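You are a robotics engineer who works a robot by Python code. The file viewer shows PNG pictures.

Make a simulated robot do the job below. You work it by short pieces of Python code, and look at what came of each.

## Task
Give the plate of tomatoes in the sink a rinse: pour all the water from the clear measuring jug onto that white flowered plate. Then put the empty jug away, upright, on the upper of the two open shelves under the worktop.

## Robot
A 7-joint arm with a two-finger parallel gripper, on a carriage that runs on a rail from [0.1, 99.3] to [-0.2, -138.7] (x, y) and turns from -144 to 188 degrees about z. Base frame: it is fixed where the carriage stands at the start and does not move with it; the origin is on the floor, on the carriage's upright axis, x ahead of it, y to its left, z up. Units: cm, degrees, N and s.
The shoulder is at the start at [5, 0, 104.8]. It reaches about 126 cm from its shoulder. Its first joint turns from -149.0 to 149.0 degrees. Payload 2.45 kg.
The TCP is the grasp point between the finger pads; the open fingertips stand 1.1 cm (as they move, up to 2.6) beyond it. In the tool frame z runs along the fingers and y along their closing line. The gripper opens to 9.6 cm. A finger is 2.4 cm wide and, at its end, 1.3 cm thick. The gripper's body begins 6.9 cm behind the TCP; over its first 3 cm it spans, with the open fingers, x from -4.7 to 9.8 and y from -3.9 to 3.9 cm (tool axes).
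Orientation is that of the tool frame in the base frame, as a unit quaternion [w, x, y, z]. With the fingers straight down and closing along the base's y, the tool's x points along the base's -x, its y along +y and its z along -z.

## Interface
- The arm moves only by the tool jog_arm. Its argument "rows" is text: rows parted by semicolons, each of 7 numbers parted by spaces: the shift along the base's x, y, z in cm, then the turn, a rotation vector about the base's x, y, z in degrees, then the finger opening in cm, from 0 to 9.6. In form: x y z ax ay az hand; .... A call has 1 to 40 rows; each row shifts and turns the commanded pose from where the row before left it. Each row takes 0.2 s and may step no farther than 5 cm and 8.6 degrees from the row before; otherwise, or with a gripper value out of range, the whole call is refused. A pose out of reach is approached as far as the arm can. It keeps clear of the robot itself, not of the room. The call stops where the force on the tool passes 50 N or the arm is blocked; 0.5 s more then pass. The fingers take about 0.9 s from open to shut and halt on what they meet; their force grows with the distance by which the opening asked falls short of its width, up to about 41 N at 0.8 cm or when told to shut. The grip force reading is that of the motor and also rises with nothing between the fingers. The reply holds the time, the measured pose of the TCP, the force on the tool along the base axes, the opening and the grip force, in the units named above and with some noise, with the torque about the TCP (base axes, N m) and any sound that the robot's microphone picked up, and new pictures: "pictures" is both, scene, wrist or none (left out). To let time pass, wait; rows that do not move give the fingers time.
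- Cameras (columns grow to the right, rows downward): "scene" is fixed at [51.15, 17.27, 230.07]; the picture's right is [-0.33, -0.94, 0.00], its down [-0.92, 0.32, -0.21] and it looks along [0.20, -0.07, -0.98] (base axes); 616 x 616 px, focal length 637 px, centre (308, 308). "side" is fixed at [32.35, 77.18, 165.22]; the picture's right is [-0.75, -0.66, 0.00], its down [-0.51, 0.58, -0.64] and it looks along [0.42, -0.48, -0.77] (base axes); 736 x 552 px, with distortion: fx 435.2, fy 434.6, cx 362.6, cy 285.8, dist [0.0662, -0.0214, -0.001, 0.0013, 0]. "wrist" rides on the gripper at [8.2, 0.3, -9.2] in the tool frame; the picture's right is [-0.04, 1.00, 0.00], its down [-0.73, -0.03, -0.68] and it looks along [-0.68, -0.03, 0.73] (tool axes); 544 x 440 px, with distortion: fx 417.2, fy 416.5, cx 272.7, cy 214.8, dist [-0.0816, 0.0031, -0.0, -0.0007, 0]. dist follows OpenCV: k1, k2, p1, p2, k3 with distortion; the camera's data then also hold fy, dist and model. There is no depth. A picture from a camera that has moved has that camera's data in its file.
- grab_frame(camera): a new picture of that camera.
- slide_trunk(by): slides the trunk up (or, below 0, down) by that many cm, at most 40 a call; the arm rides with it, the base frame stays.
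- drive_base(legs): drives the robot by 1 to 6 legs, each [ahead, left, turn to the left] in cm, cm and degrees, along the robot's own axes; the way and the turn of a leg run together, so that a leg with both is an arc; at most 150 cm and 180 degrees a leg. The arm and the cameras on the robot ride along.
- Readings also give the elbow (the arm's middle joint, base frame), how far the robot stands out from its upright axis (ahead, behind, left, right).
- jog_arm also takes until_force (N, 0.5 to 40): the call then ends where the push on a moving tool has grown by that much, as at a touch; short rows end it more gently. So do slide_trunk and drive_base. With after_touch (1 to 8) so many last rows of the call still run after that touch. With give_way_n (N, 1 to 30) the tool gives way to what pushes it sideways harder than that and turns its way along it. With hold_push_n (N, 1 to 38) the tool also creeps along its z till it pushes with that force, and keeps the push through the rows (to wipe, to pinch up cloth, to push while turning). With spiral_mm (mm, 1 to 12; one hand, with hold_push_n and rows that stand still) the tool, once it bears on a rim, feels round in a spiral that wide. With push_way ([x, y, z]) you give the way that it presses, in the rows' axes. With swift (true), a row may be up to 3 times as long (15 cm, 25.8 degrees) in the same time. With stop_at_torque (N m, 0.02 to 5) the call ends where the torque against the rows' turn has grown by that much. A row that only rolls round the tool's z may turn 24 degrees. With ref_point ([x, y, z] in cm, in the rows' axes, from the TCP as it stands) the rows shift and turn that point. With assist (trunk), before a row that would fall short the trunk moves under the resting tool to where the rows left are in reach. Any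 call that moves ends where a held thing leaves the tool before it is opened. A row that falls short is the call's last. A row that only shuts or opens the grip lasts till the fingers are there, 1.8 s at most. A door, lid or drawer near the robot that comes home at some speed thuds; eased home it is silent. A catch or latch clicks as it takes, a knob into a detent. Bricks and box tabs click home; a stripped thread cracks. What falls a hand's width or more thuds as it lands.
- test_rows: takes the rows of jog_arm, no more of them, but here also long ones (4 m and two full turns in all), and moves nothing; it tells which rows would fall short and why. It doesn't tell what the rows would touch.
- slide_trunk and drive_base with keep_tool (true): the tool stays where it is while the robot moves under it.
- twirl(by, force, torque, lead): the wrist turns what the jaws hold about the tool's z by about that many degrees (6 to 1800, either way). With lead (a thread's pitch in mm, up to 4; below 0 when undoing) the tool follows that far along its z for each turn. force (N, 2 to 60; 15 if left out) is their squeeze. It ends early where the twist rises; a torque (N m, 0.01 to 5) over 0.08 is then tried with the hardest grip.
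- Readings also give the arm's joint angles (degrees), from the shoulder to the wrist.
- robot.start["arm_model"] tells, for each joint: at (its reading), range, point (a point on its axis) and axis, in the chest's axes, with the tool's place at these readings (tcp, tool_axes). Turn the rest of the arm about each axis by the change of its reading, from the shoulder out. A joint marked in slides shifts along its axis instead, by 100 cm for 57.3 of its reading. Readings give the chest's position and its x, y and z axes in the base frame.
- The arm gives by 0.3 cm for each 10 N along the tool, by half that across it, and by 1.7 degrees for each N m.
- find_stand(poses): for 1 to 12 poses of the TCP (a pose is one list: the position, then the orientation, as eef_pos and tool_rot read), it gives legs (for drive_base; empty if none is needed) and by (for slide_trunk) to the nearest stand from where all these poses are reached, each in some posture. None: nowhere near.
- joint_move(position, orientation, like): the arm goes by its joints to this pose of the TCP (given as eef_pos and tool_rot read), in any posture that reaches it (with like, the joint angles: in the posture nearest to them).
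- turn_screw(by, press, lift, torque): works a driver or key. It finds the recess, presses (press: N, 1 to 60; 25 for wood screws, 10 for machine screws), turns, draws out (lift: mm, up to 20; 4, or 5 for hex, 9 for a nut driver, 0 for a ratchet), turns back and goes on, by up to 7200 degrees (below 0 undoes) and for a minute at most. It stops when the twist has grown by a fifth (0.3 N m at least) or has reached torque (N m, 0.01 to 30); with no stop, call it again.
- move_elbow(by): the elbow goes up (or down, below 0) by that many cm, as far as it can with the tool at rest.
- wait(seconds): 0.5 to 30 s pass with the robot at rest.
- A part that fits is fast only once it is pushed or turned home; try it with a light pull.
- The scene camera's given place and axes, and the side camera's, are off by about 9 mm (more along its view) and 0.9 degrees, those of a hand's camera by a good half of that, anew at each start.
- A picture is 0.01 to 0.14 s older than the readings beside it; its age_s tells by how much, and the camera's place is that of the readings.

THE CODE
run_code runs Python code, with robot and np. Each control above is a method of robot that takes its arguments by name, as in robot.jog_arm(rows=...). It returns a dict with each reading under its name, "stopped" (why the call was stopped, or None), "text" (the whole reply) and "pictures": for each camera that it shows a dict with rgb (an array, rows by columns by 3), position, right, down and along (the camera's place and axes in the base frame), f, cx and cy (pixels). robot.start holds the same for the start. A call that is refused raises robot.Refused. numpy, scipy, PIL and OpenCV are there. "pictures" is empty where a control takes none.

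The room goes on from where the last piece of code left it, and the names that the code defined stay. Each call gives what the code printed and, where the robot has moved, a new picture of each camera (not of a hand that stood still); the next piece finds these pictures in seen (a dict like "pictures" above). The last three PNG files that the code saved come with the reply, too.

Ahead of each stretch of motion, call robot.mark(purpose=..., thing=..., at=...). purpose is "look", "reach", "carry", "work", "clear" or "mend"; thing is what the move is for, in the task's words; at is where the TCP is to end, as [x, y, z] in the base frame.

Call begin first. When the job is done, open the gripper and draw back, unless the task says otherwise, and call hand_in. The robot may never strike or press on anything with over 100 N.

Request:
begin()

```text
The code runs in /workdir/runs/start0.
time_s: 0.0
eef_pos: [79.7, -44.55, 109.9]
tool_rot: [0.0, 0.0, 1.0, 0.0]
force: [0.4, -0.7, -0.1]
torque: [-0.02, -0.01, 0.02]
gripper_width: 9.62
grip_force: 0.0
joint angles: [30.8, 107.1, 13.3, 12.5, 0.0, -107.1, -30.8]
elbow: [71.47, -39.62, 129.01]
trunk travel left (down, up): [-55.3, 15.7]
robot x, y, heading: [-0.17, -0.07, -0.0]
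stands out: [84.8, 21.8, 120.3, 159.8]
chest position: [-0.0, -0.03, 104.69]
chest axes: [[1.0, 0.0, 0.0], [0.0, 1.0, 0.0], [0.0, 0.0, 1.0]]
at 0 s; pictures: scene, wrist, side
```

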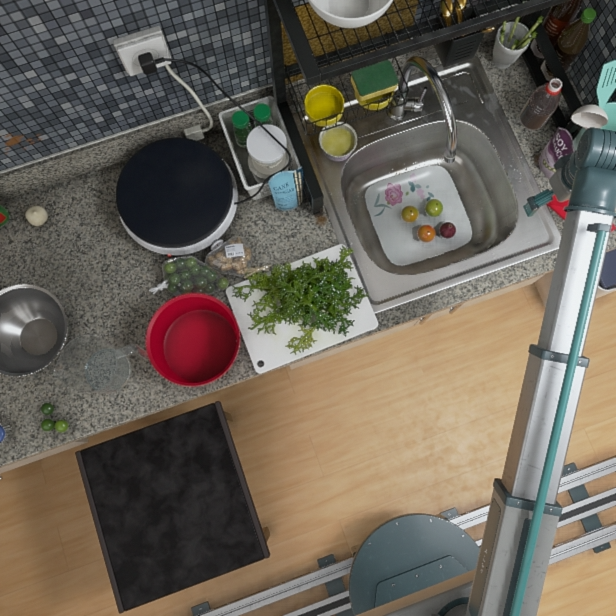

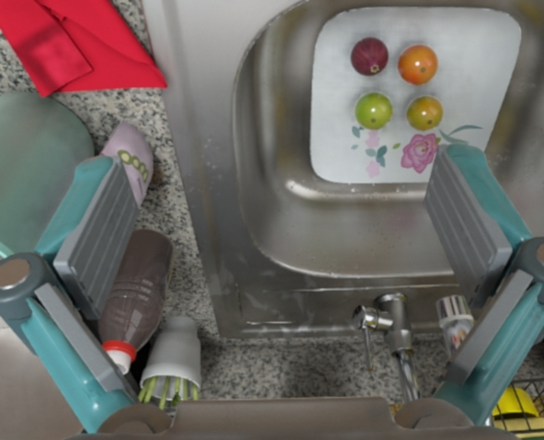

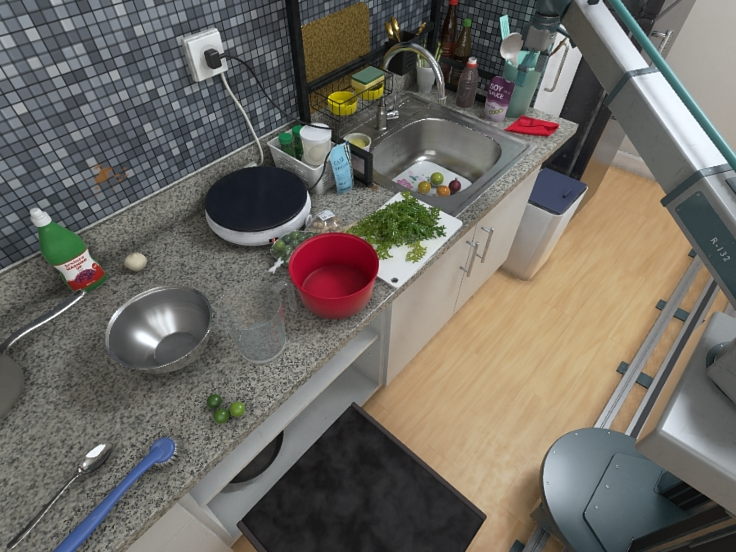

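```python
import numpy as np, cv2
from PIL import Image
s=robot.start
for k,v in s.items():
    if k!='pictures': print(k,':',v)
for k,p in s['pictures'].items():
    print(k,{a:(b if a!='rgb' else b.shape) for a,b in p.items()})
def crop(p,box,sc,name):
    im=Image.fromarray(p['rgb'] if isinstance(p,dict) else p).crop(box)
    im=im.resize((int(im.width*sc),int(im.height*sc)),Image.BICUBIC); im.save(name)
crop(s['pictures']['scene'],(40,300,200,440),6,'a.png')
crop(s['pictures']['side'],(190,250,350,390),6,'b.png')
crop(s['pictures']['side'],(150,290,510,552),3,'c.png')
```

```text
stopped : None
text : time_s: 0.0
eef_pos: [79.7, -44.55, 109.9]
tool_rot: [0.0, 0.0, 1.0, 0.0]
force: [0.4, -0.7, -0.1]
torque: [-0.02, -0.01, 0.02]
gripper_width: 9.62
grip_force: 0.0
joint angles: [30.8, 107.1, 13.3, 12.5, 0.0, -107.1, -30.8]
elbow: [71.47, -39.62, 129.01]
trunk travel left (down, up): [-55.3, 15.7]
robot x, y, heading: [-0.17, -0.07, -0.0]
stands out: [84.8, 21.8, 120.3, 159.8]
chest position: [-0.0, -0.03, 104.69]
chest axes: [[1.0, 0.0, 0.0], [0.0, 1.0, 0.0], [0.0, 0.0, 1.0]]
time_s : 0.0
eef_pos : [79.7, -44.55, 109.9]
tool_rot : [0.0, 0.0, 1.0, 0.0]
force : [0.4, -0.7, -0.1]
torque : [-0.02, -0.01, 0.02]
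gripper_width : 9.62
grip_force : 0.0
joint angles : [30.8, 107.1, 13.3, 12.5, 0.0, -107.1, -30.8]
elbow : [71.47, -39.62, 129.01]
trunk travel left (down, up) : [-55.3, 15.7]
robot x, y, heading : [-0.17, -0.07, -0.0]
stands out : [84.8, 21.8, 120.3, 159.8]
chest position : [-0.0, -0.03, 104.69]
chest axes : [[1.0, 0.0, 0.0], [0.0, 1.0, 0.0], [0.0, 0.0, 1.0]]
arm_model : {'at': [30.85, 107.09, 13.29, 12.51, 0.0, -107.09, -30.85], 'range': [[-147.0, 147.0], [38.0, 138.0], [0.0, 17.0], [0.0, 17.0], [-164.0, 164.0], [-115.0, 115.0], [-172.0, 172.0]], 'point': [[5.0, 0.0, -13.0], [5.0, 0.0, 0.0], [51.94, -28.03, 16.81], [71.49, -39.71, 23.81], [71.49, -39.71, 23.81], [79.7, -44.61, 26.75], [79.7, -44.61, 20.25]], 'axis': [[0.0, 0.0, -1.0], [-0.5127, -0.8586, 0.0], [0.8206, -0.4901, 0.2939], [0.8206, -0.4901, 0.2939], [0.8206, -0.4901, 0.2939], [-0.5127, -0.8585, 0.0], [0.0, 0.0, -1.0]], 'slides': [False, False, True, True, False, False, False], 'tcp': [79.7, -44.61, 5.09], 'tool_axes': [[-1.0, 0.0, 0.0], [0.0, 1.0, 0.0], [0.0, 0.0, -1.0]]}
scene {'position': array([ 51.15,  17.27, 230.07]), 'right': array([-0.3283, -0.9446,  0.    ]), 'down': array([-0.9229,  0.3208, -0.2131]), 'along': array([ 0.2013, -0.07  , -0.977 ]), 'f': 636.6, 'cx': 308.0, 'cy': 308.0, 'age_s': 0.127, 'rgb': (616, 616, 3)}
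wrist {'position': array([ 71.62, -44.27, 119.15]), 'right': array([ 3.830e-02,  9.993e-01, -2.000e-04]), 'down': array([ 0.7333, -0.0279,  0.6794]), 'along': array([ 0.6788, -0.0261, -0.7339]), 'f': 417.2, 'cx': 272.7, 'cy': 214.8, 'fy': 416.5, 'dist': array([-0.0816,  0.0031, -0.    , -0.0007,  0.    ]), 'model': 'radial', 'age_s': 0.115, 'rgb': (440, 544, 3)}
side {'position': array([ 32.35,  77.18, 165.22]), 'right': array([-0.7501, -0.6613,  0.    ]), 'down': array([-0.5075,  0.5757, -0.6412]), 'along': array([ 0.424 , -0.481 , -0.7674]), 'f': 435.2, 'cx': 362.6, 'cy': 285.8, 'fy': 434.6, 'dist': array([ 0.0662, -0.0214, -0.001 ,  0.0013,  0.    ]), 'model': 'radial', 'age_s': 0.103, 'rgb': (552, 736, 3)}
at 0 s; pictures: a.png, b.png, c.png
```

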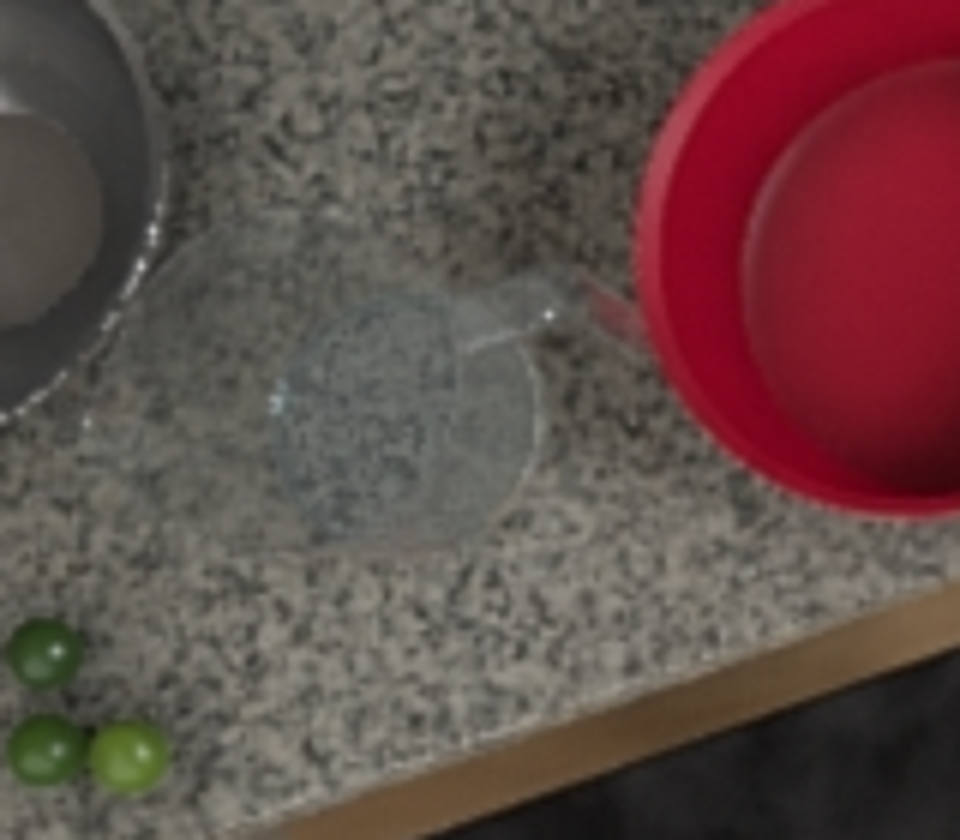

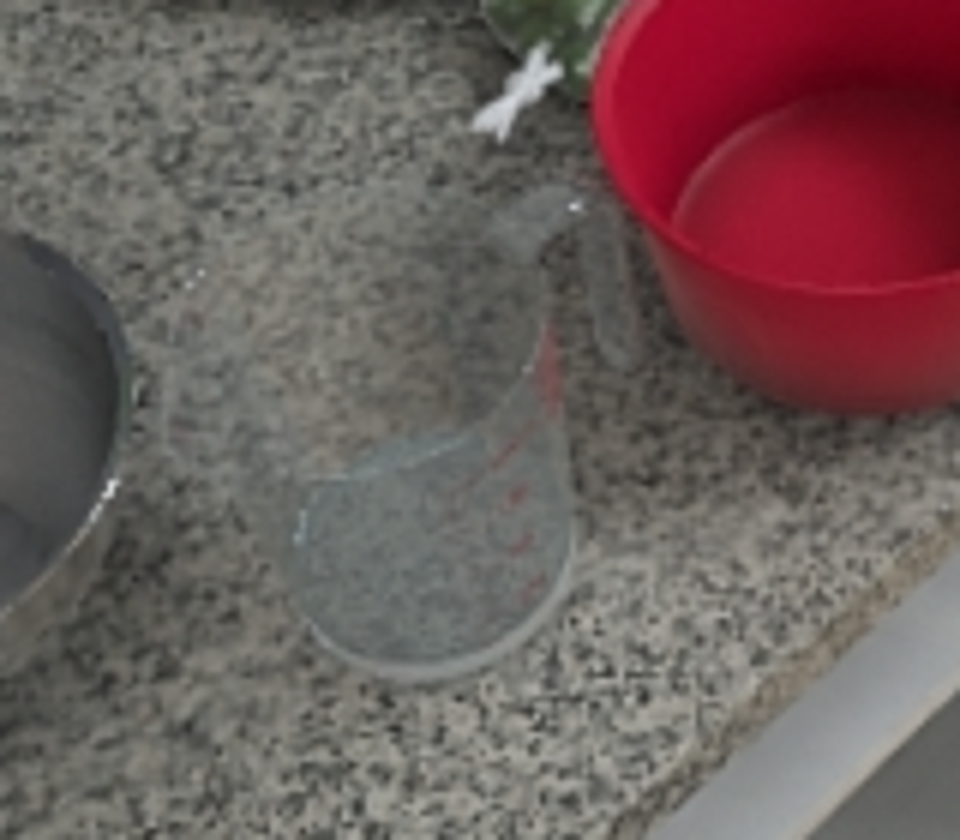

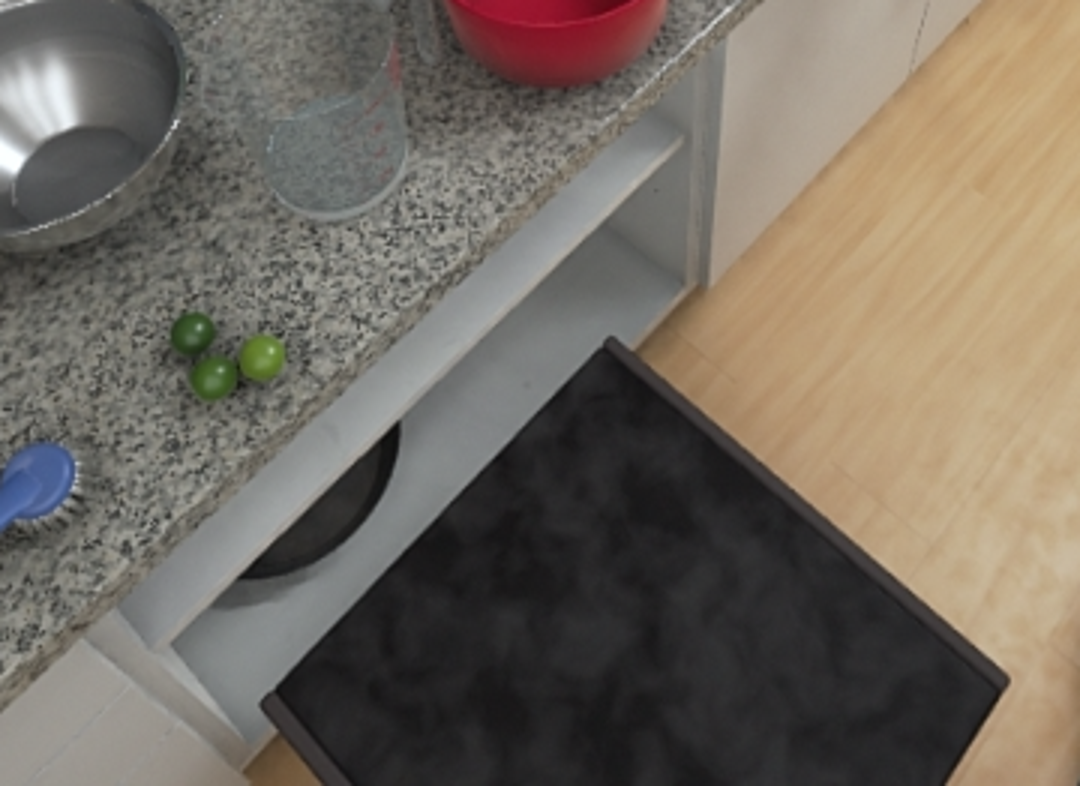

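```python
def K(p):
    return np.array([[p['f'],0,p['cx']],[0,p.get('fy',p['f']),p['cy']],[0,0,1.]]), np.array(p.get('dist',np.zeros(5)),float)
def RM(p): return np.array([p['right'],p['down'],p['along']],float)
def ray(p,u,v):
    k,d=K(p)
    xy=cv2.undistortPoints(np.array([[[u,v]]],float),k,d)[0,0]
    r=RM(p).T@np.array([xy[0],xy[1],1]); return np.array(p['position'],float), r/np.linalg.norm(r)
def onz(p,u,v,z):
    o,r=ray(p,u,v); return o+r*(z-o[2])/r[2]
def onx(p,u,v,x):
    o,r=ray(p,u,v); return o+r*(x-o[0])/r[0]
def ony(p,u,v,y):
    o,r=ray(p,u,v); return o+r*(y-o[1])/r[1]
def proj(p,X):
    X=np.atleast_2d(np.array(X,float)); k,d=K(p)
    c=(X-np.array(p['position']))@RM(p).T
    uv,_=cv2.projectPoints(c.reshape(-1,1,3),np.zeros(3),np.zeros(3),k,d); return uv.reshape(-1,2)
def tri(*obs):
    A=np.zeros((3,3));b=np.zeros(3);rs=[]
    for p,u,v in obs:
        o,r=ray(p,u,v);M=np.eye(3)-np.outer(r,r);A+=M;b+=M@o;rs.append((o,M))
    X=np.linalg.solve(A,b); return X.round(2),[round(float(np.linalg.norm(M@(X-o))),2) for o,M in rs]
def avg(cam,n=12):
    fs=[robot.grab_frame(camera=cam)['pictures'][cam] for i in range(n)]
    p=dict(fs[0]); p['rgb']=np.mean([f['rgb'].astype(float) for f in fs],0).round().astype(np.uint8); return p
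SC=avg('scene');SD=avg('side');WR=avg('wrist',6)
print(robot.grab_frame(camera='scene')['text'])
crop(SC,(0,0,616,616),2,'a.png');crop(SD,(0,0,736,552),2,'b.png');crop(WR,(0,0,544,440),2,'c.png')
```

```text
taken
at 0 s; pictures: a.png, b.png, c.png
```

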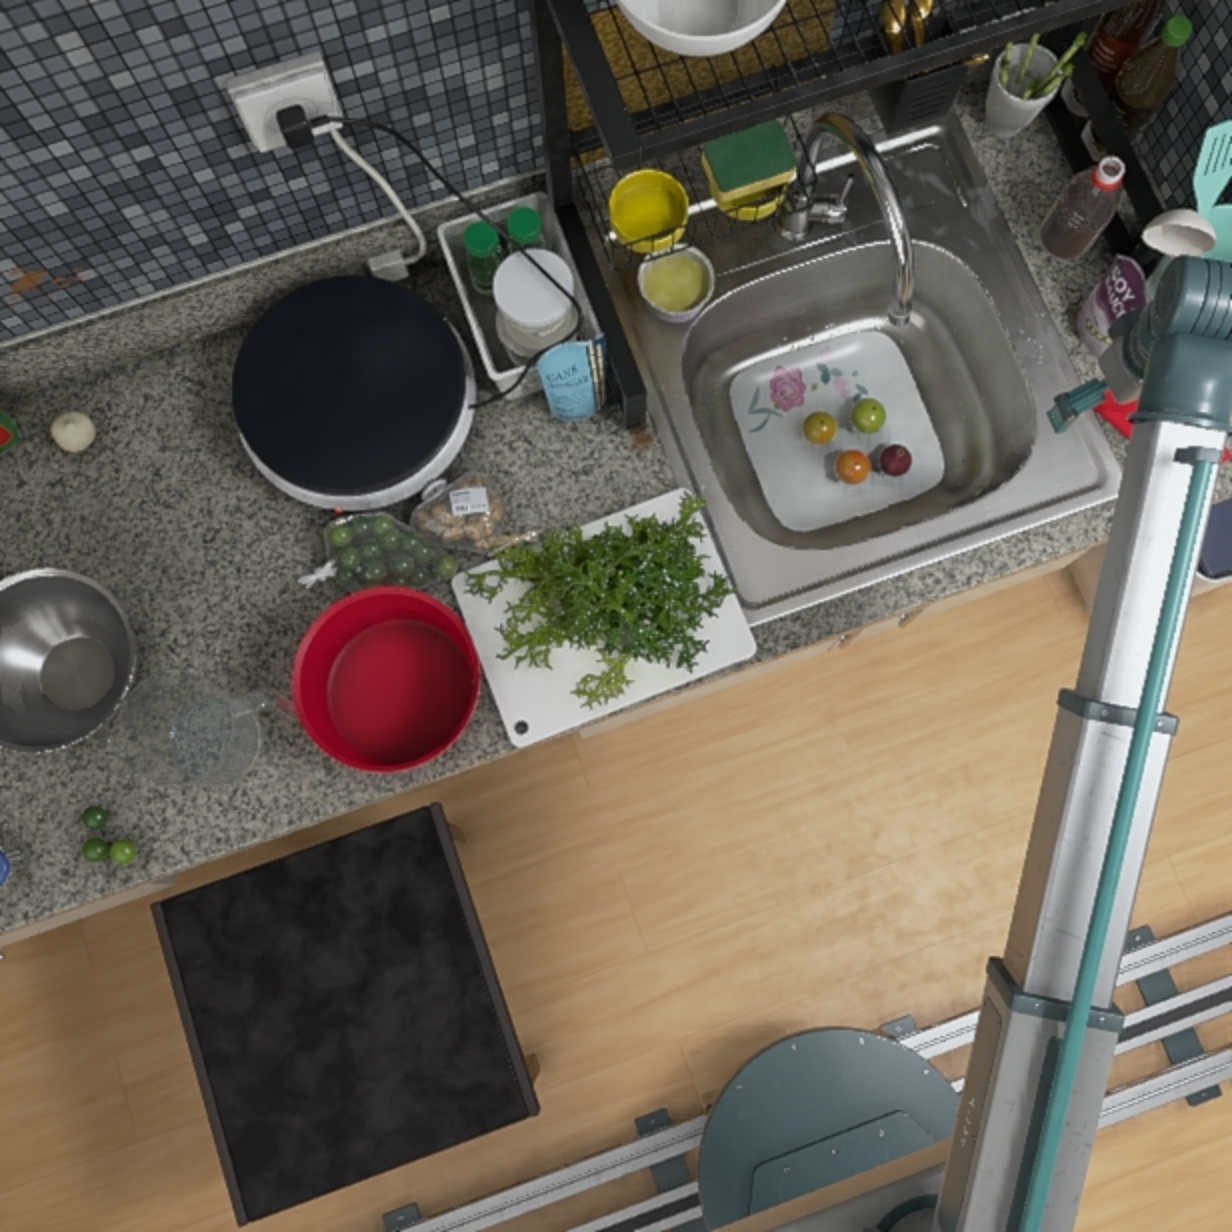

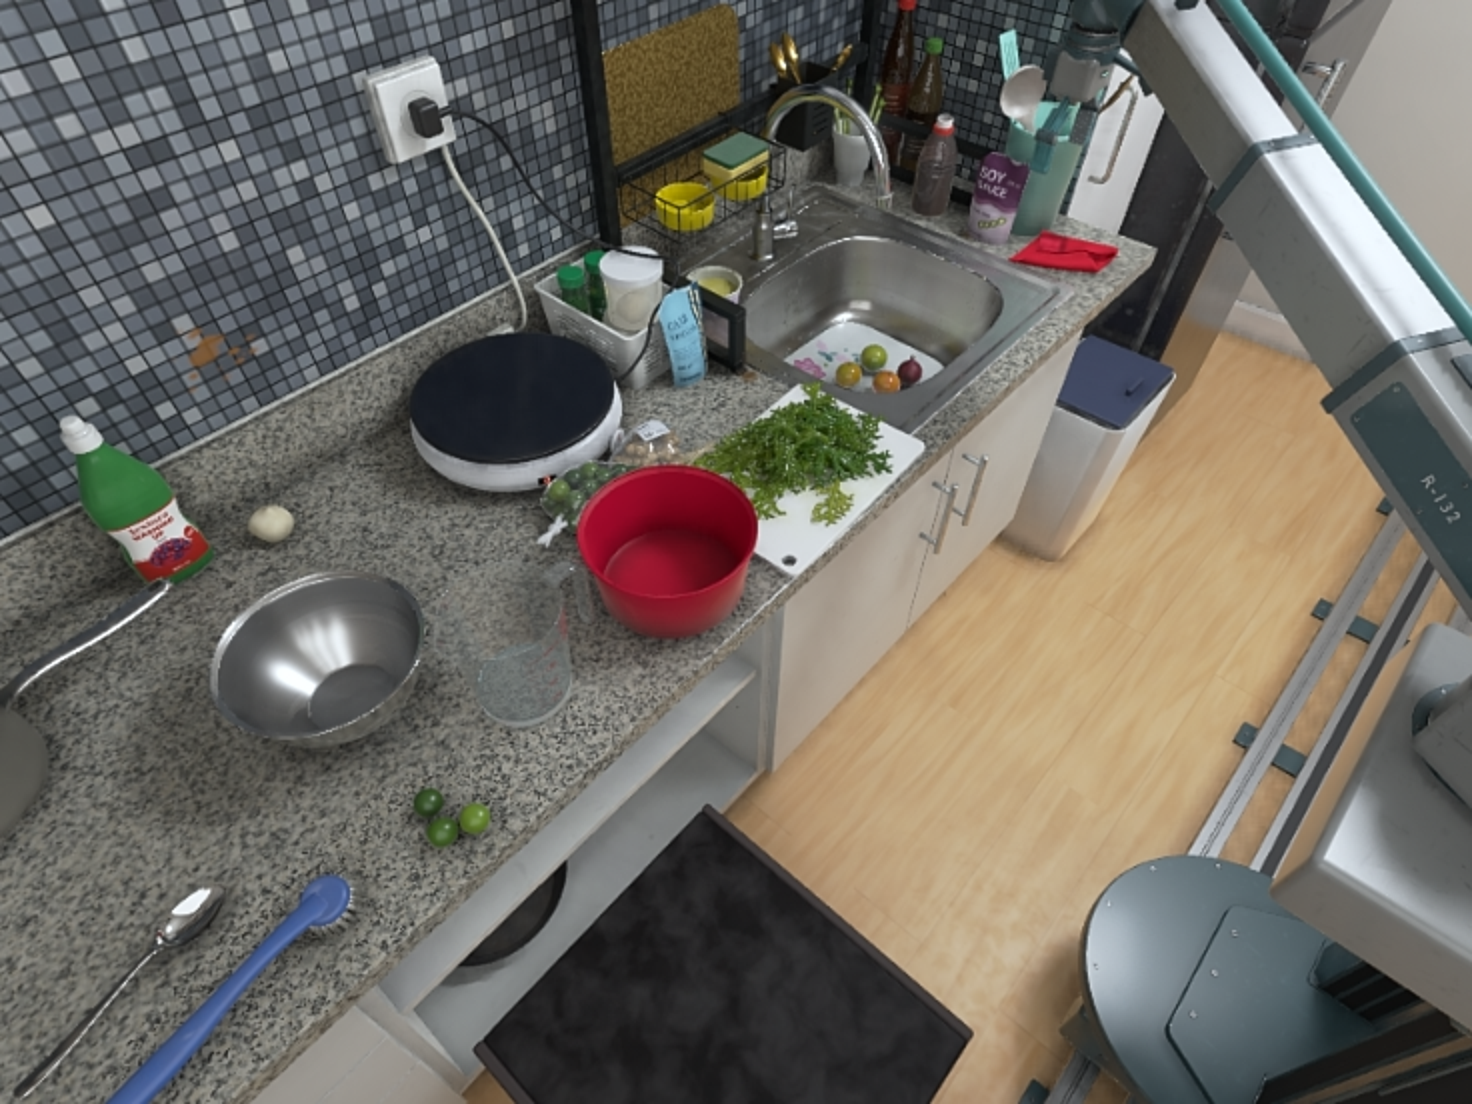

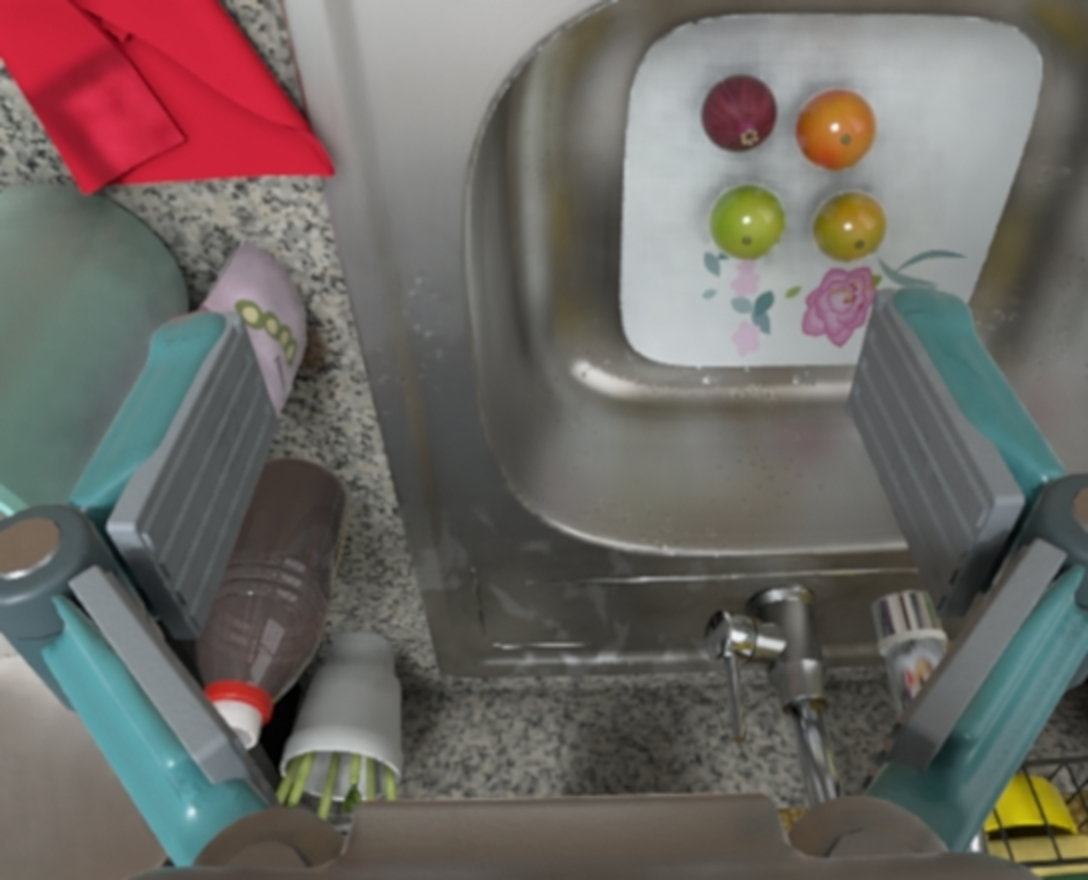

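```python
h=lambda u,v:((u+.5)/2-.5,(v+.5)/2-.5)
pts={'hole':((521,728),(789,560),None),
'lime1':((95,817),(429,802),None),'lime2':((96,850),(443,831),None),'lime3':((123,852),(474,818),None),
'garlic':((73,431),(271,523),None),
'tomG':((868,415),(874,357),(747,221)),'tomY':((820,427),(848,374),(849,227)),'tomO':((853,466),(887,383),(836,129)),'onion':((896,460),(909,373),(739,113)),
'stoolA':((438,803),(708,805),None),'stoolB':((539,1112),(972,1035),None),'stoolC':((152,907),(475,1048),None),
'tap':((900,320),(884,204),(903,603)),
'bottle':((1110,166),(945,120),None),
'cap1':((481,238),(571,274),None),
'sponge':((776,118),(741,131),None),
'tie':((318,575),(552,531),None),
'sinkcorner':((946,115),(818,182),(442,676)),
'rackfoot':((636,425),(738,368),None),
'bolt':((794,1047),(1096,966),None),
}
for k,(a,b,c) in pts.items():
    print(k,tri((SC,*h(*a)),(SD,*h(*b))), tri((SC,*h(*a)),(SD,*h(*b)),(WR,*h(*c))) if c else '')
crop(SC,(40,300,200,440),6,'a.png')
crop(SD,(190,250,350,390),6,'b.png')
```

```text
hole (array([71.85, 21.33, 86.21]), [0.29, 0.29]) 
lime1 (array([77.59, 68.6 , 88.11]), [0.4, 0.4]) 
lime2 (array([74.13, 69.42, 88.21]), [0.29, 0.29]) 
lime3 (array([73.  , 66.75, 88.13]), [0.24, 0.24]) 
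garlic (array([121.86,  59.53,  88.  ]), [0.94, 0.94]) 
tomG (array([ 97.52, -34.46,  72.33]), [0.92, 0.92]) (array([ 96.89, -33.39,  73.65]), [1.08, 1.02, 0.39])
tomY (array([ 98.18, -27.95,  72.12]), [0.84, 0.84]) (array([ 97.52, -26.94,  73.49]), [1.01, 0.96, 0.37])
tomO (array([ 91.65, -30.  ,  72.35]), [0.88, 0.88]) (array([ 91.08, -28.98,  73.71]), [1.03, 1.0, 0.36])
onion (array([ 90.91, -35.88,  71.36]), [0.79, 0.79]) (array([ 90.27, -34.56,  73.01]), [1.02, 0.99, 0.47])
stoolA (array([71.43, 37.19, 45.31]), [0.29, 0.29]) 
stoolB (array([26.92, 37.05, 43.52]), [0.04, 0.04]) 
stoolC (array([70.66, 78.85, 48.31]), [0.09, 0.09]) 
tap (array([ 98.81, -32.89,  99.65]), [0.63, 0.63]) (array([ 98.22, -31.96, 100.64]), [0.79, 0.77, 0.33])
bottle (array([108.06, -62.83,  99.31]), [1.23, 1.23]) 
cap1 (array([124.95,   7.2 ,  96.31]), [1.04, 1.04]) 
sponge (array([122.73, -27.05, 105.39]), [1.22, 1.22]) 
tie (array([96.02, 37.66, 87.37]), [0.58, 0.58]) 
sinkcorner (array([127.14, -54.27,  86.13]), [1.38, 1.38]) (array([127.12, -54.24,  86.13]), [1.38, 1.38, 0.05])
rackfoot (array([101.8 ,  -3.35,  85.46]), [0.68, 0.68]) 
bolt (array([15.01, -3.77, -5.31]), [1.02, 1.02])
at 0 s; pictures: a.png, b.png
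```

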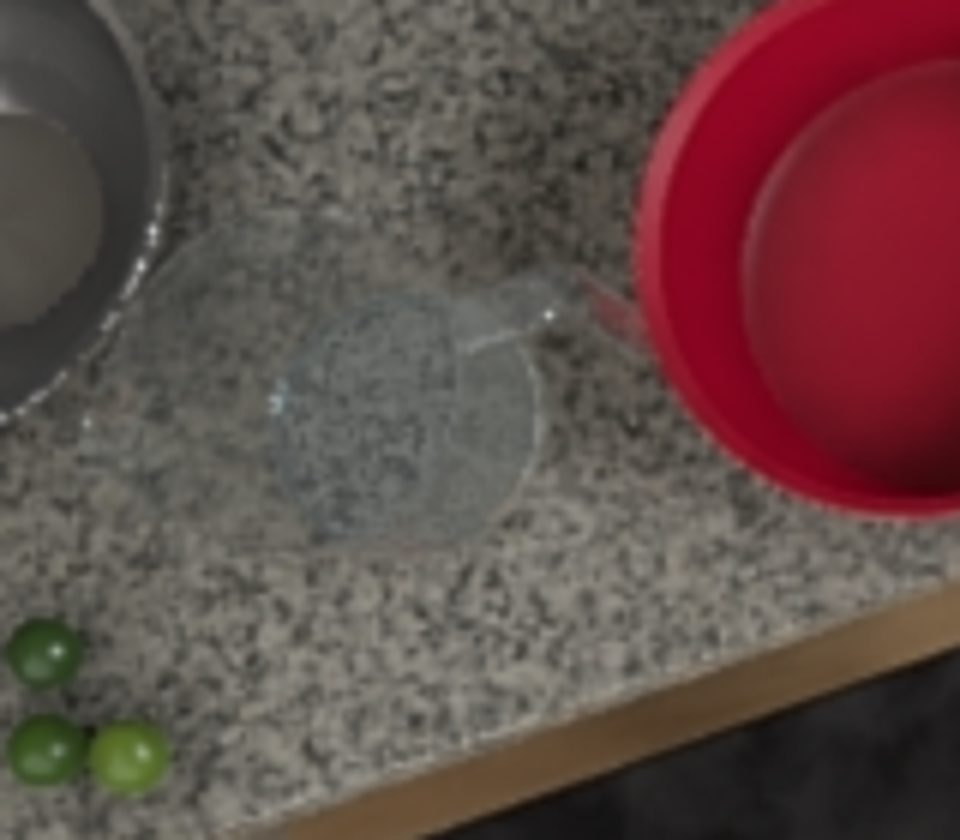

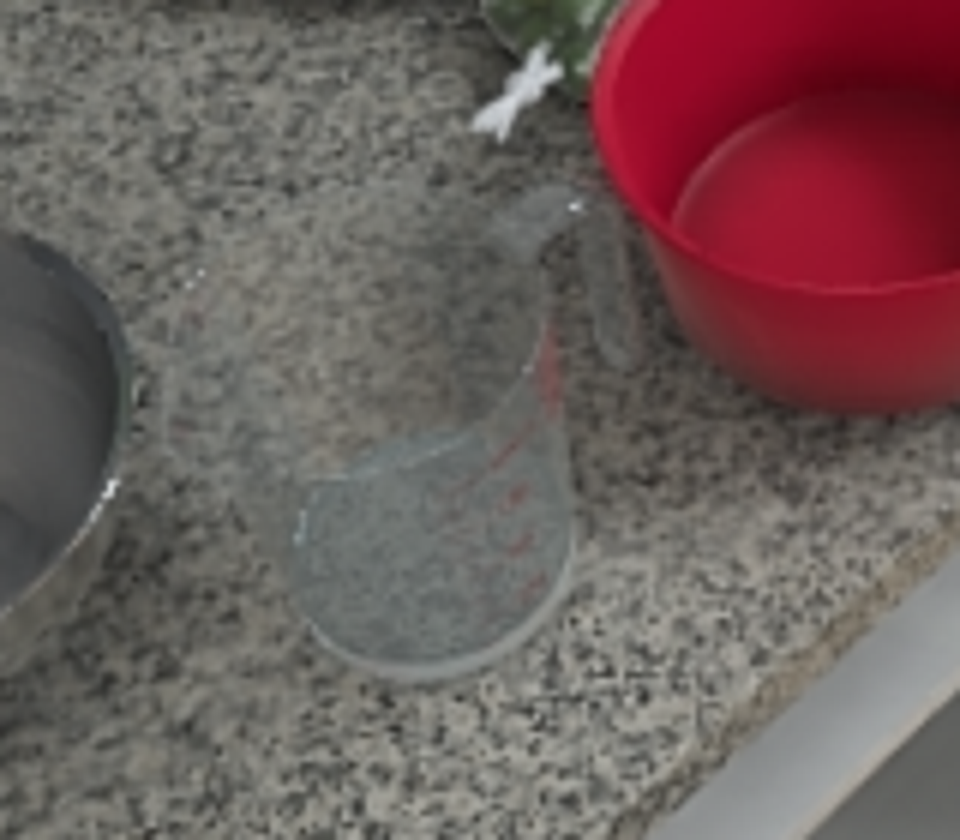

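```python
def rect(p,z,x0,x1,y0,y1,res):
    xs=np.arange(x1,x0,-res);ys=np.arange(y1,y0,-res)
    X,Y=np.meshgrid(xs,ys,indexing='ij')
    uv=proj(p,np.c_[X.ravel(),Y.ravel(),np.full(X.size,z)]).reshape(*X.shape,2).astype(np.float32)
    return cv2.remap(p['rgb'],uv[...,0],uv[...,1],cv2.INTER_CUBIC),xs,ys
A,xs,ys=rect(SC,86,60,145,-75,100,0.15);B,_,_=rect(SD,86,60,145,-75,100,0.15)
Image.fromarray(np.vstack([A,B])).save('a.png')
def bp(I):
    g=cv2.cvtColor(I,cv2.COLOR_RGB2GRAY).astype(np.float32); return cv2.GaussianBlur(g,(0,0),1.2)-cv2.GaussianBlur(g,(0,0),5)
def match(pa,pb,A,B,xs,ys,z,w=18,sr=25,step=20,th=0.6):
    a,b=bp(A),bp(B);M=[];res=xs[0]-xs[1]
    for i in range(w+sr,a.shape[0]-w-sr,step):
        for j in range(w+sr,a.shape[1]-w-sr,step):
            t=a[i-w:i+w+1,j-w:j+w+1];c=A[i-w:i+w+1,j-w:j+w+1].astype(float)
            if c.sum(2).min()<15 or (c.max(2)-c.min(2)).max()>35 or t.std()<3: continue
            r=cv2.matchTemplate(b[i-w-sr:i+w+sr+1,j-w-sr:j+w+sr+1],t,cv2.TM_CCOEFF_NORMED)
            _,m,_,(u,v)=cv2.minMaxLoc(r)
            if m>th and 0<u<2*sr and 0<v<2*sr:
                du=(r[v,u-1]-r[v,u+1])/(2*(r[v,u-1]-2*m+r[v,u+1]));dv=(r[v-1,u]-r[v+1,u])/(2*(r[v-1,u]-2*m+r[v+1,u]))
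                Pa=[xs[i],ys[j],z];Pb=[xs[i]-(v+dv-sr)*res,ys[j]-(u+du-sr)*res,z]
                M.append([*proj(pa,Pa)[0],*proj(pb,Pb)[0],m,Pa[0],Pa[1],Pb[0]-Pa[0],Pb[1]-Pa[1]])
    return np.array(M)
M=match(SC,SD,A,B,xs,ys,86)
np.set_printoptions(suppress=True,precision=2,linewidth=150)
print(len(M));print(M[::3,4:])
```

```text
244
[[  0.63 138.55 -44.45   2.09  -2.76]
 [  0.64 129.55  51.55  -1.92  -1.34]
 [  0.64 129.55  42.55  -2.15  -1.09]
 [  0.93 126.55  48.55  -1.95  -1.19]
 [  0.67 126.55 -50.45  -3.56   0.86]
 [  0.6  123.55  60.55  -0.23  -2.5 ]
 [  0.94 123.55  51.55  -1.82  -1.22]
 [  0.66 123.55  42.55  -1.99  -1.09]
 [  0.66 123.55 -56.45  -3.47   1.25]
 [  0.92 120.55  66.55  -1.47  -1.54]
 [  0.92 120.55  54.55  -1.68  -1.26]
 [  0.93 120.55  45.55  -1.83  -1.02]
 [  0.7  120.55 -50.45  -3.48   1.56]
 [  0.8  117.55  66.55  -1.38  -1.5 ]
 [  0.92 117.55  57.55  -1.56  -1.27]
 [  0.94 117.55  48.55  -1.68  -1.06]
 [  0.66 117.55 -23.45  -2.96  -1.26]
 [  0.74 117.55 -38.45  -3.31   1.33]
 [  0.88 114.55  57.55  -1.46  -1.2 ]
 [  0.92 114.55  48.55  -1.59  -1.01]
 [  0.85 114.55 -29.45  -3.17  -0.46]
 [  0.69 114.55 -38.45  -3.16   2.65]
 [  0.62 114.55 -53.45  -3.11   1.53]
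 [  0.94 111.55  51.55  -1.44  -1.05]
 [  0.63 111.55  42.55  -1.91  -3.03]
 [  0.73 111.55 -20.45  -0.59   0.57]
 [  0.86 111.55 -50.45  -3.01   1.97]
 [  0.76 108.55  54.55  -1.33  -1.05]
 [  0.93 108.55  45.55  -1.45  -0.84]
 [  0.91 108.55  24.55   1.07  -3.65]
 [  0.85 108.55 -50.45  -3.09   1.92]
 [  0.69 108.55 -59.45  -3.04   1.44]
 [  0.96 105.55  48.55  -1.32  -0.87]
 [  0.6  105.55  39.55  -0.58  -1.98]
 [  0.74 105.55  12.55  -1.87  -0.03]
 [  0.74 105.55 -50.45  -3.31   1.83]
 [  0.64 105.55 -59.45  -2.95   1.52]
 [  0.91 102.55  48.55  -1.24  -0.82]
 [  0.87 102.55  39.55  -1.36  -0.62]
 [  0.87 102.55   6.55  -1.88   0.15]
 [  0.69 102.55 -53.45   1.23   1.58]
 [  0.91  99.55  48.55  -1.17  -0.77]
 [  0.81  99.55  39.55  -0.41  -1.62]
 [  0.91  99.55   3.55  -1.86   0.24]
 [  0.72  99.55 -56.45  -2.74   1.67]
 [  0.75  96.55  54.55  -1.01  -0.89]
 [  0.85  96.55  45.55  -1.12  -0.68]
 [  0.84  96.55   9.55  -1.71   0.15]
 [  0.85  96.55   0.55  -1.8    0.36]
 [  0.67  96.55 -53.45  -2.83   1.71]
 [  0.94  93.55  51.55  -0.93  -0.74]
 [  0.63  93.55 -35.45  -1.43   2.43]
 [  0.63  93.55 -56.45  -2.72   1.65]
 [  0.9   90.55  51.55  -0.86  -0.7 ]
 [  0.82  87.55  60.55  -0.64  -0.84]
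 [  0.65  87.55  51.55  -0.79  -0.67]
 [  0.73  84.55  72.55  -0.34  -1.07]
 [  0.87  84.55  63.55  -0.5   -0.87]
 [  0.64  84.55 -20.45   0.11   0.14]
 [  0.72  84.55 -47.45  -2.35   1.86]
 [  0.9   81.55  63.55  -0.42  -0.81]
 [  0.68  81.55 -26.45  -1.9   -0.95]
 [  0.87  81.55 -38.45  -2.1    1.46]
 [  0.92  81.55 -47.45  -2.52   2.14]
 [  0.63  78.55  66.55  -0.3   -0.85]
 [  0.69  78.55  57.55  -0.43  -0.62]
 [  0.69  78.55 -11.45  -1.49  -0.16]
 [  0.83  78.55 -23.45  -1.78  -3.51]
 [  0.84  78.55 -35.45  -1.95   0.34]
 [  0.88  78.55 -44.45  -2.08   1.28]
 [  0.89  75.55  75.55  -0.09  -0.98]
 [  0.86  75.55  57.55  -0.38  -0.59]
 [  0.92  75.55  48.55  -0.5   -0.4 ]
 [  0.68  75.55  -5.45  -0.95  -0.2 ]
 [  0.71  75.55 -14.45  -1.65  -1.37]
 [  0.75  75.55 -23.45  -1.73   1.1 ]
 [  0.82  75.55 -32.45  -1.85   1.3 ]
 [  0.75  75.55 -41.45  -1.99   1.58]
 [  0.88  75.55 -50.45  -2.08   1.51]
 [  0.87  72.55  63.55  -0.2   -0.68]
 [  0.93  72.55  54.55  -0.32  -0.48]
 [  0.88  72.55  45.55  -0.46  -0.29]]
at 0 s; pictures: a.png
```

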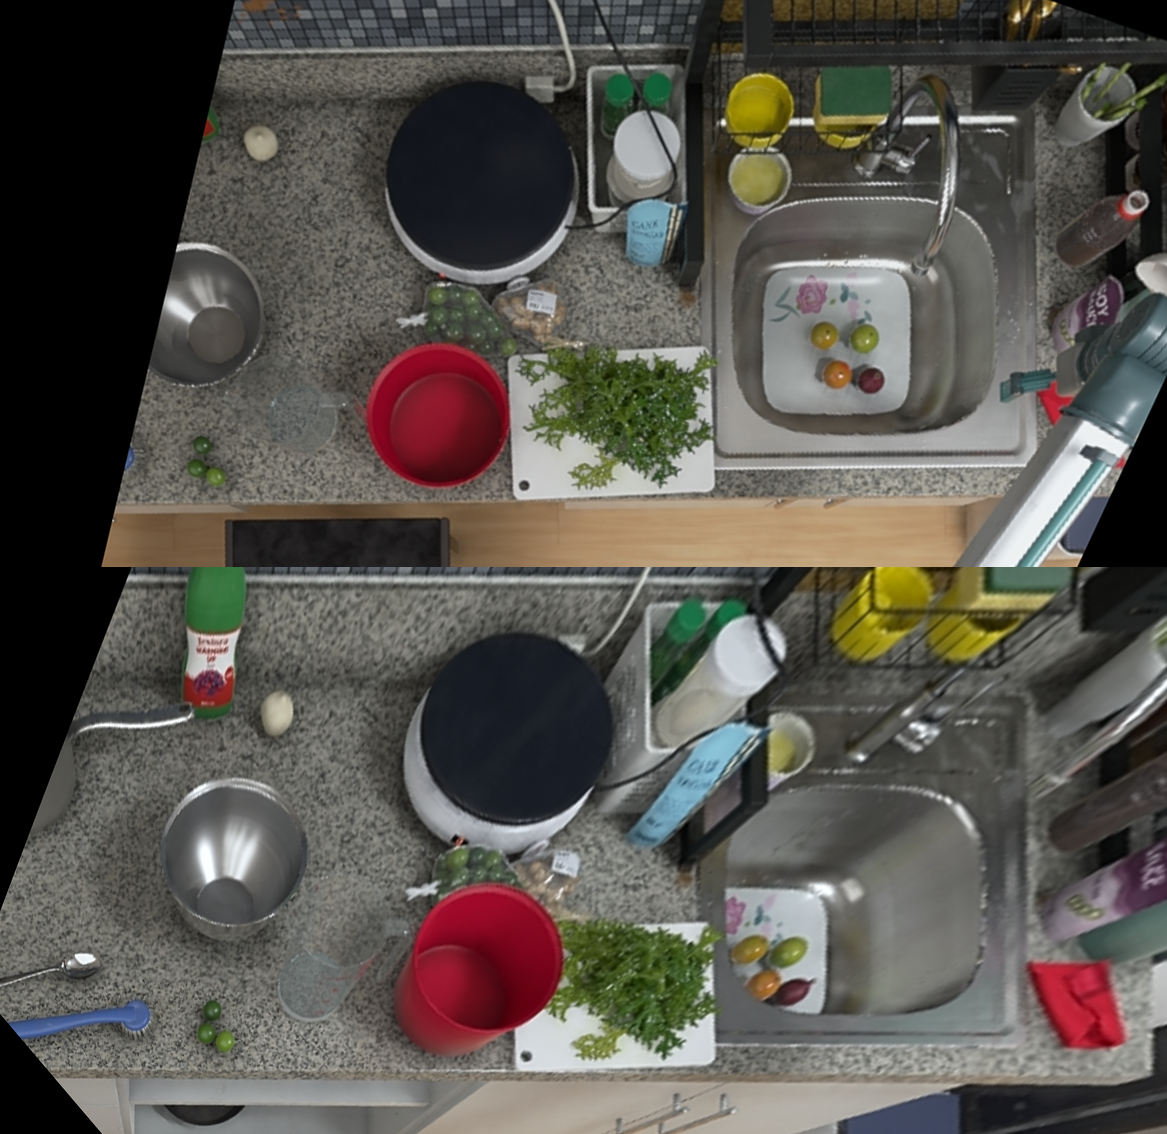

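```python
from scipy.spatial.transform import Rotation as Rot, Slerp
from scipy.optimize import least_squares
def adj(p,d):
    q=dict(p);R=RM(p); U,_,Vt=np.linalg.svd(R);R=U@Vt
    R2=Rot.from_rotvec(np.radians(d[3:6])).as_matrix()@R
    q['position']=np.array(p['position'])+R.T@d[:3];q['right'],q['down'],q['along']=R2;return q
def rays(p,uv):
    k,d=K(p);xy=cv2.undistortPoints(np.array(uv,float).reshape(-1,1,2),k,d).reshape(-1,2)
    r=np.c_[xy,np.ones(len(xy))]@RM(p);return r/np.linalg.norm(r,axis=1)[:,None]
def onzs(p,uv,z):
    r=rays(p,uv);o=np.array(p['position']);return o+r*((z-o[2])/r[:,2])[:,None]
G=M[(M[:,4]>0.8)&((M[:,6]>0)|(M[:,6]<-54))]
Aa=np.c_[G[:,5:7],np.ones(len(G))]
for it in range(3):
    co=np.linalg.lstsq(Aa,G[:,7:9],rcond=None)[0];e=np.linalg.norm(Aa@co-G[:,7:9],axis=1);kk=e<max(0.25,2.5*np.median(e));G=G[kk];Aa=Aa[kk]
print(len(G))
good=['hole','lime1','lime2','lime3','garlic','tomG','tomY','tomO','stoolA','stoolB','stoolC','tap','sinkcorner','cap1','bottle']
def trip(obs):
    A=np.zeros((3,3));b=np.zeros(3)
    for p,u,v in obs:
        o,r=ray(p,u,v);Mm=np.eye(3)-np.outer(r,r);A+=Mm;b+=Mm@o
    return np.linalg.solve(A,b)
def resid(x):
    a,b,c=adj(SC,x[:6]),adj(SD,x[6:12]),adj(WR,x[12:18]);z=x[18]
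    r=[x[:3]/[.5,.5,.8],x[3:6]/.55,x[6:9]/[.5,.5,.8],x[9:12]/.55,x[12:15]/[.3,.3,.45],x[15:18]/.3]
    r.append(((proj(b,onzs(a,G[:,:2],z))-G[:,2:4])/0.3).ravel())
    for k in good:
        ob=[(p,*h(*uv)) for p,uv in zip((a,b,c),pts[k]) if uv]
        X=trip(ob)
        for p,u,v in ob: r.append((proj(p,X)[0]-[u,v])/0.7)
    return np.concatenate(r)
x0=np.zeros(19);x0[18]=86
so=least_squares(resid,x0,loss='soft_l1');print(so.x,so.cost)
print(np.sqrt(np.diag(np.linalg.inv(so.jac.T@so.jac))))
sc,sd,wr=adj(SC,so.x[:6]),adj(SD,so.x[6:12]),adj(WR,so.x[12:18]);ZT=so.x[18]
for k in pts:
    print(k,tri(*[(p,*h(*uv)) for p,uv in zip((sc,sd,wr),pts[k]) if uv]))
crop(SD,(330,290,430,410),8,'a.png');crop(SD,(160,452,290,552),8,'b.png')
```

```text
78
[-0.08  0.28  1.24  0.09 -0.04 -1.03 -0.16 -0.25 -1.11 -0.03  0.26 -0.22 -0.08  0.    0.04 -0.03 -0.03  0.63 85.89] 12.56453765712424
[0.38 0.44 0.97 0.16 0.16 0.28 0.46 0.47 0.93 0.1  0.2  0.23 0.31 0.28 0.43 0.23 0.28 0.48 0.5 ]
hole (array([71.93, 21.65, 86.72]), [0.05, 0.05])
lime1 (array([78.71, 68.92, 87.1 ]), [0.04, 0.04])
lime2 (array([75.24, 69.79, 87.12]), [0.01, 0.01])
lime3 (array([74.03, 67.08, 87.15]), [0.04, 0.04])
garlic (array([122.91,  59.37,  87.68]), [0.01, 0.01])
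tomG (array([ 96.55, -33.3 ,  73.77]), [0.05, 0.06, 0.05])
tomY (array([ 97.24, -26.89,  73.54]), [0.11, 0.06, 0.07])
tomO (array([ 90.83, -28.92,  73.7 ]), [0.04, 0.08, 0.04])
onion (array([ 89.97, -34.47,  73.05]), [0.17, 0.12, 0.19])
stoolA (array([71.89, 37.59, 45.17]), [0.03, 0.03])
stoolB (array([27.38, 37.98, 44.33]), [0.05, 0.05])
stoolC (array([71.96, 79.72, 46.14]), [0.09, 0.09])
tap (array([ 97.71, -31.83, 100.87]), [0.23, 0.24, 0.01])
bottle (array([106.4 , -61.13, 100.69]), [0.11, 0.11])
cap1 (array([124.55,   7.16,  96.97]), [0.01, 0.01])
sponge (array([121.53, -26.45, 106.41]), [0.13, 0.13])
tie (array([96.43, 37.63, 87.46]), [0.04, 0.04])
sinkcorner (array([125.89, -53.66,  86.93]), [0.28, 0.15, 0.17])
rackfoot (array([101.32,  -2.98,  86.32]), [0.1, 0.1])
bolt (array([15.46, -1.88, -2.88]), [0.68, 0.68])
at 0 s; pictures: a.png, b.png
```

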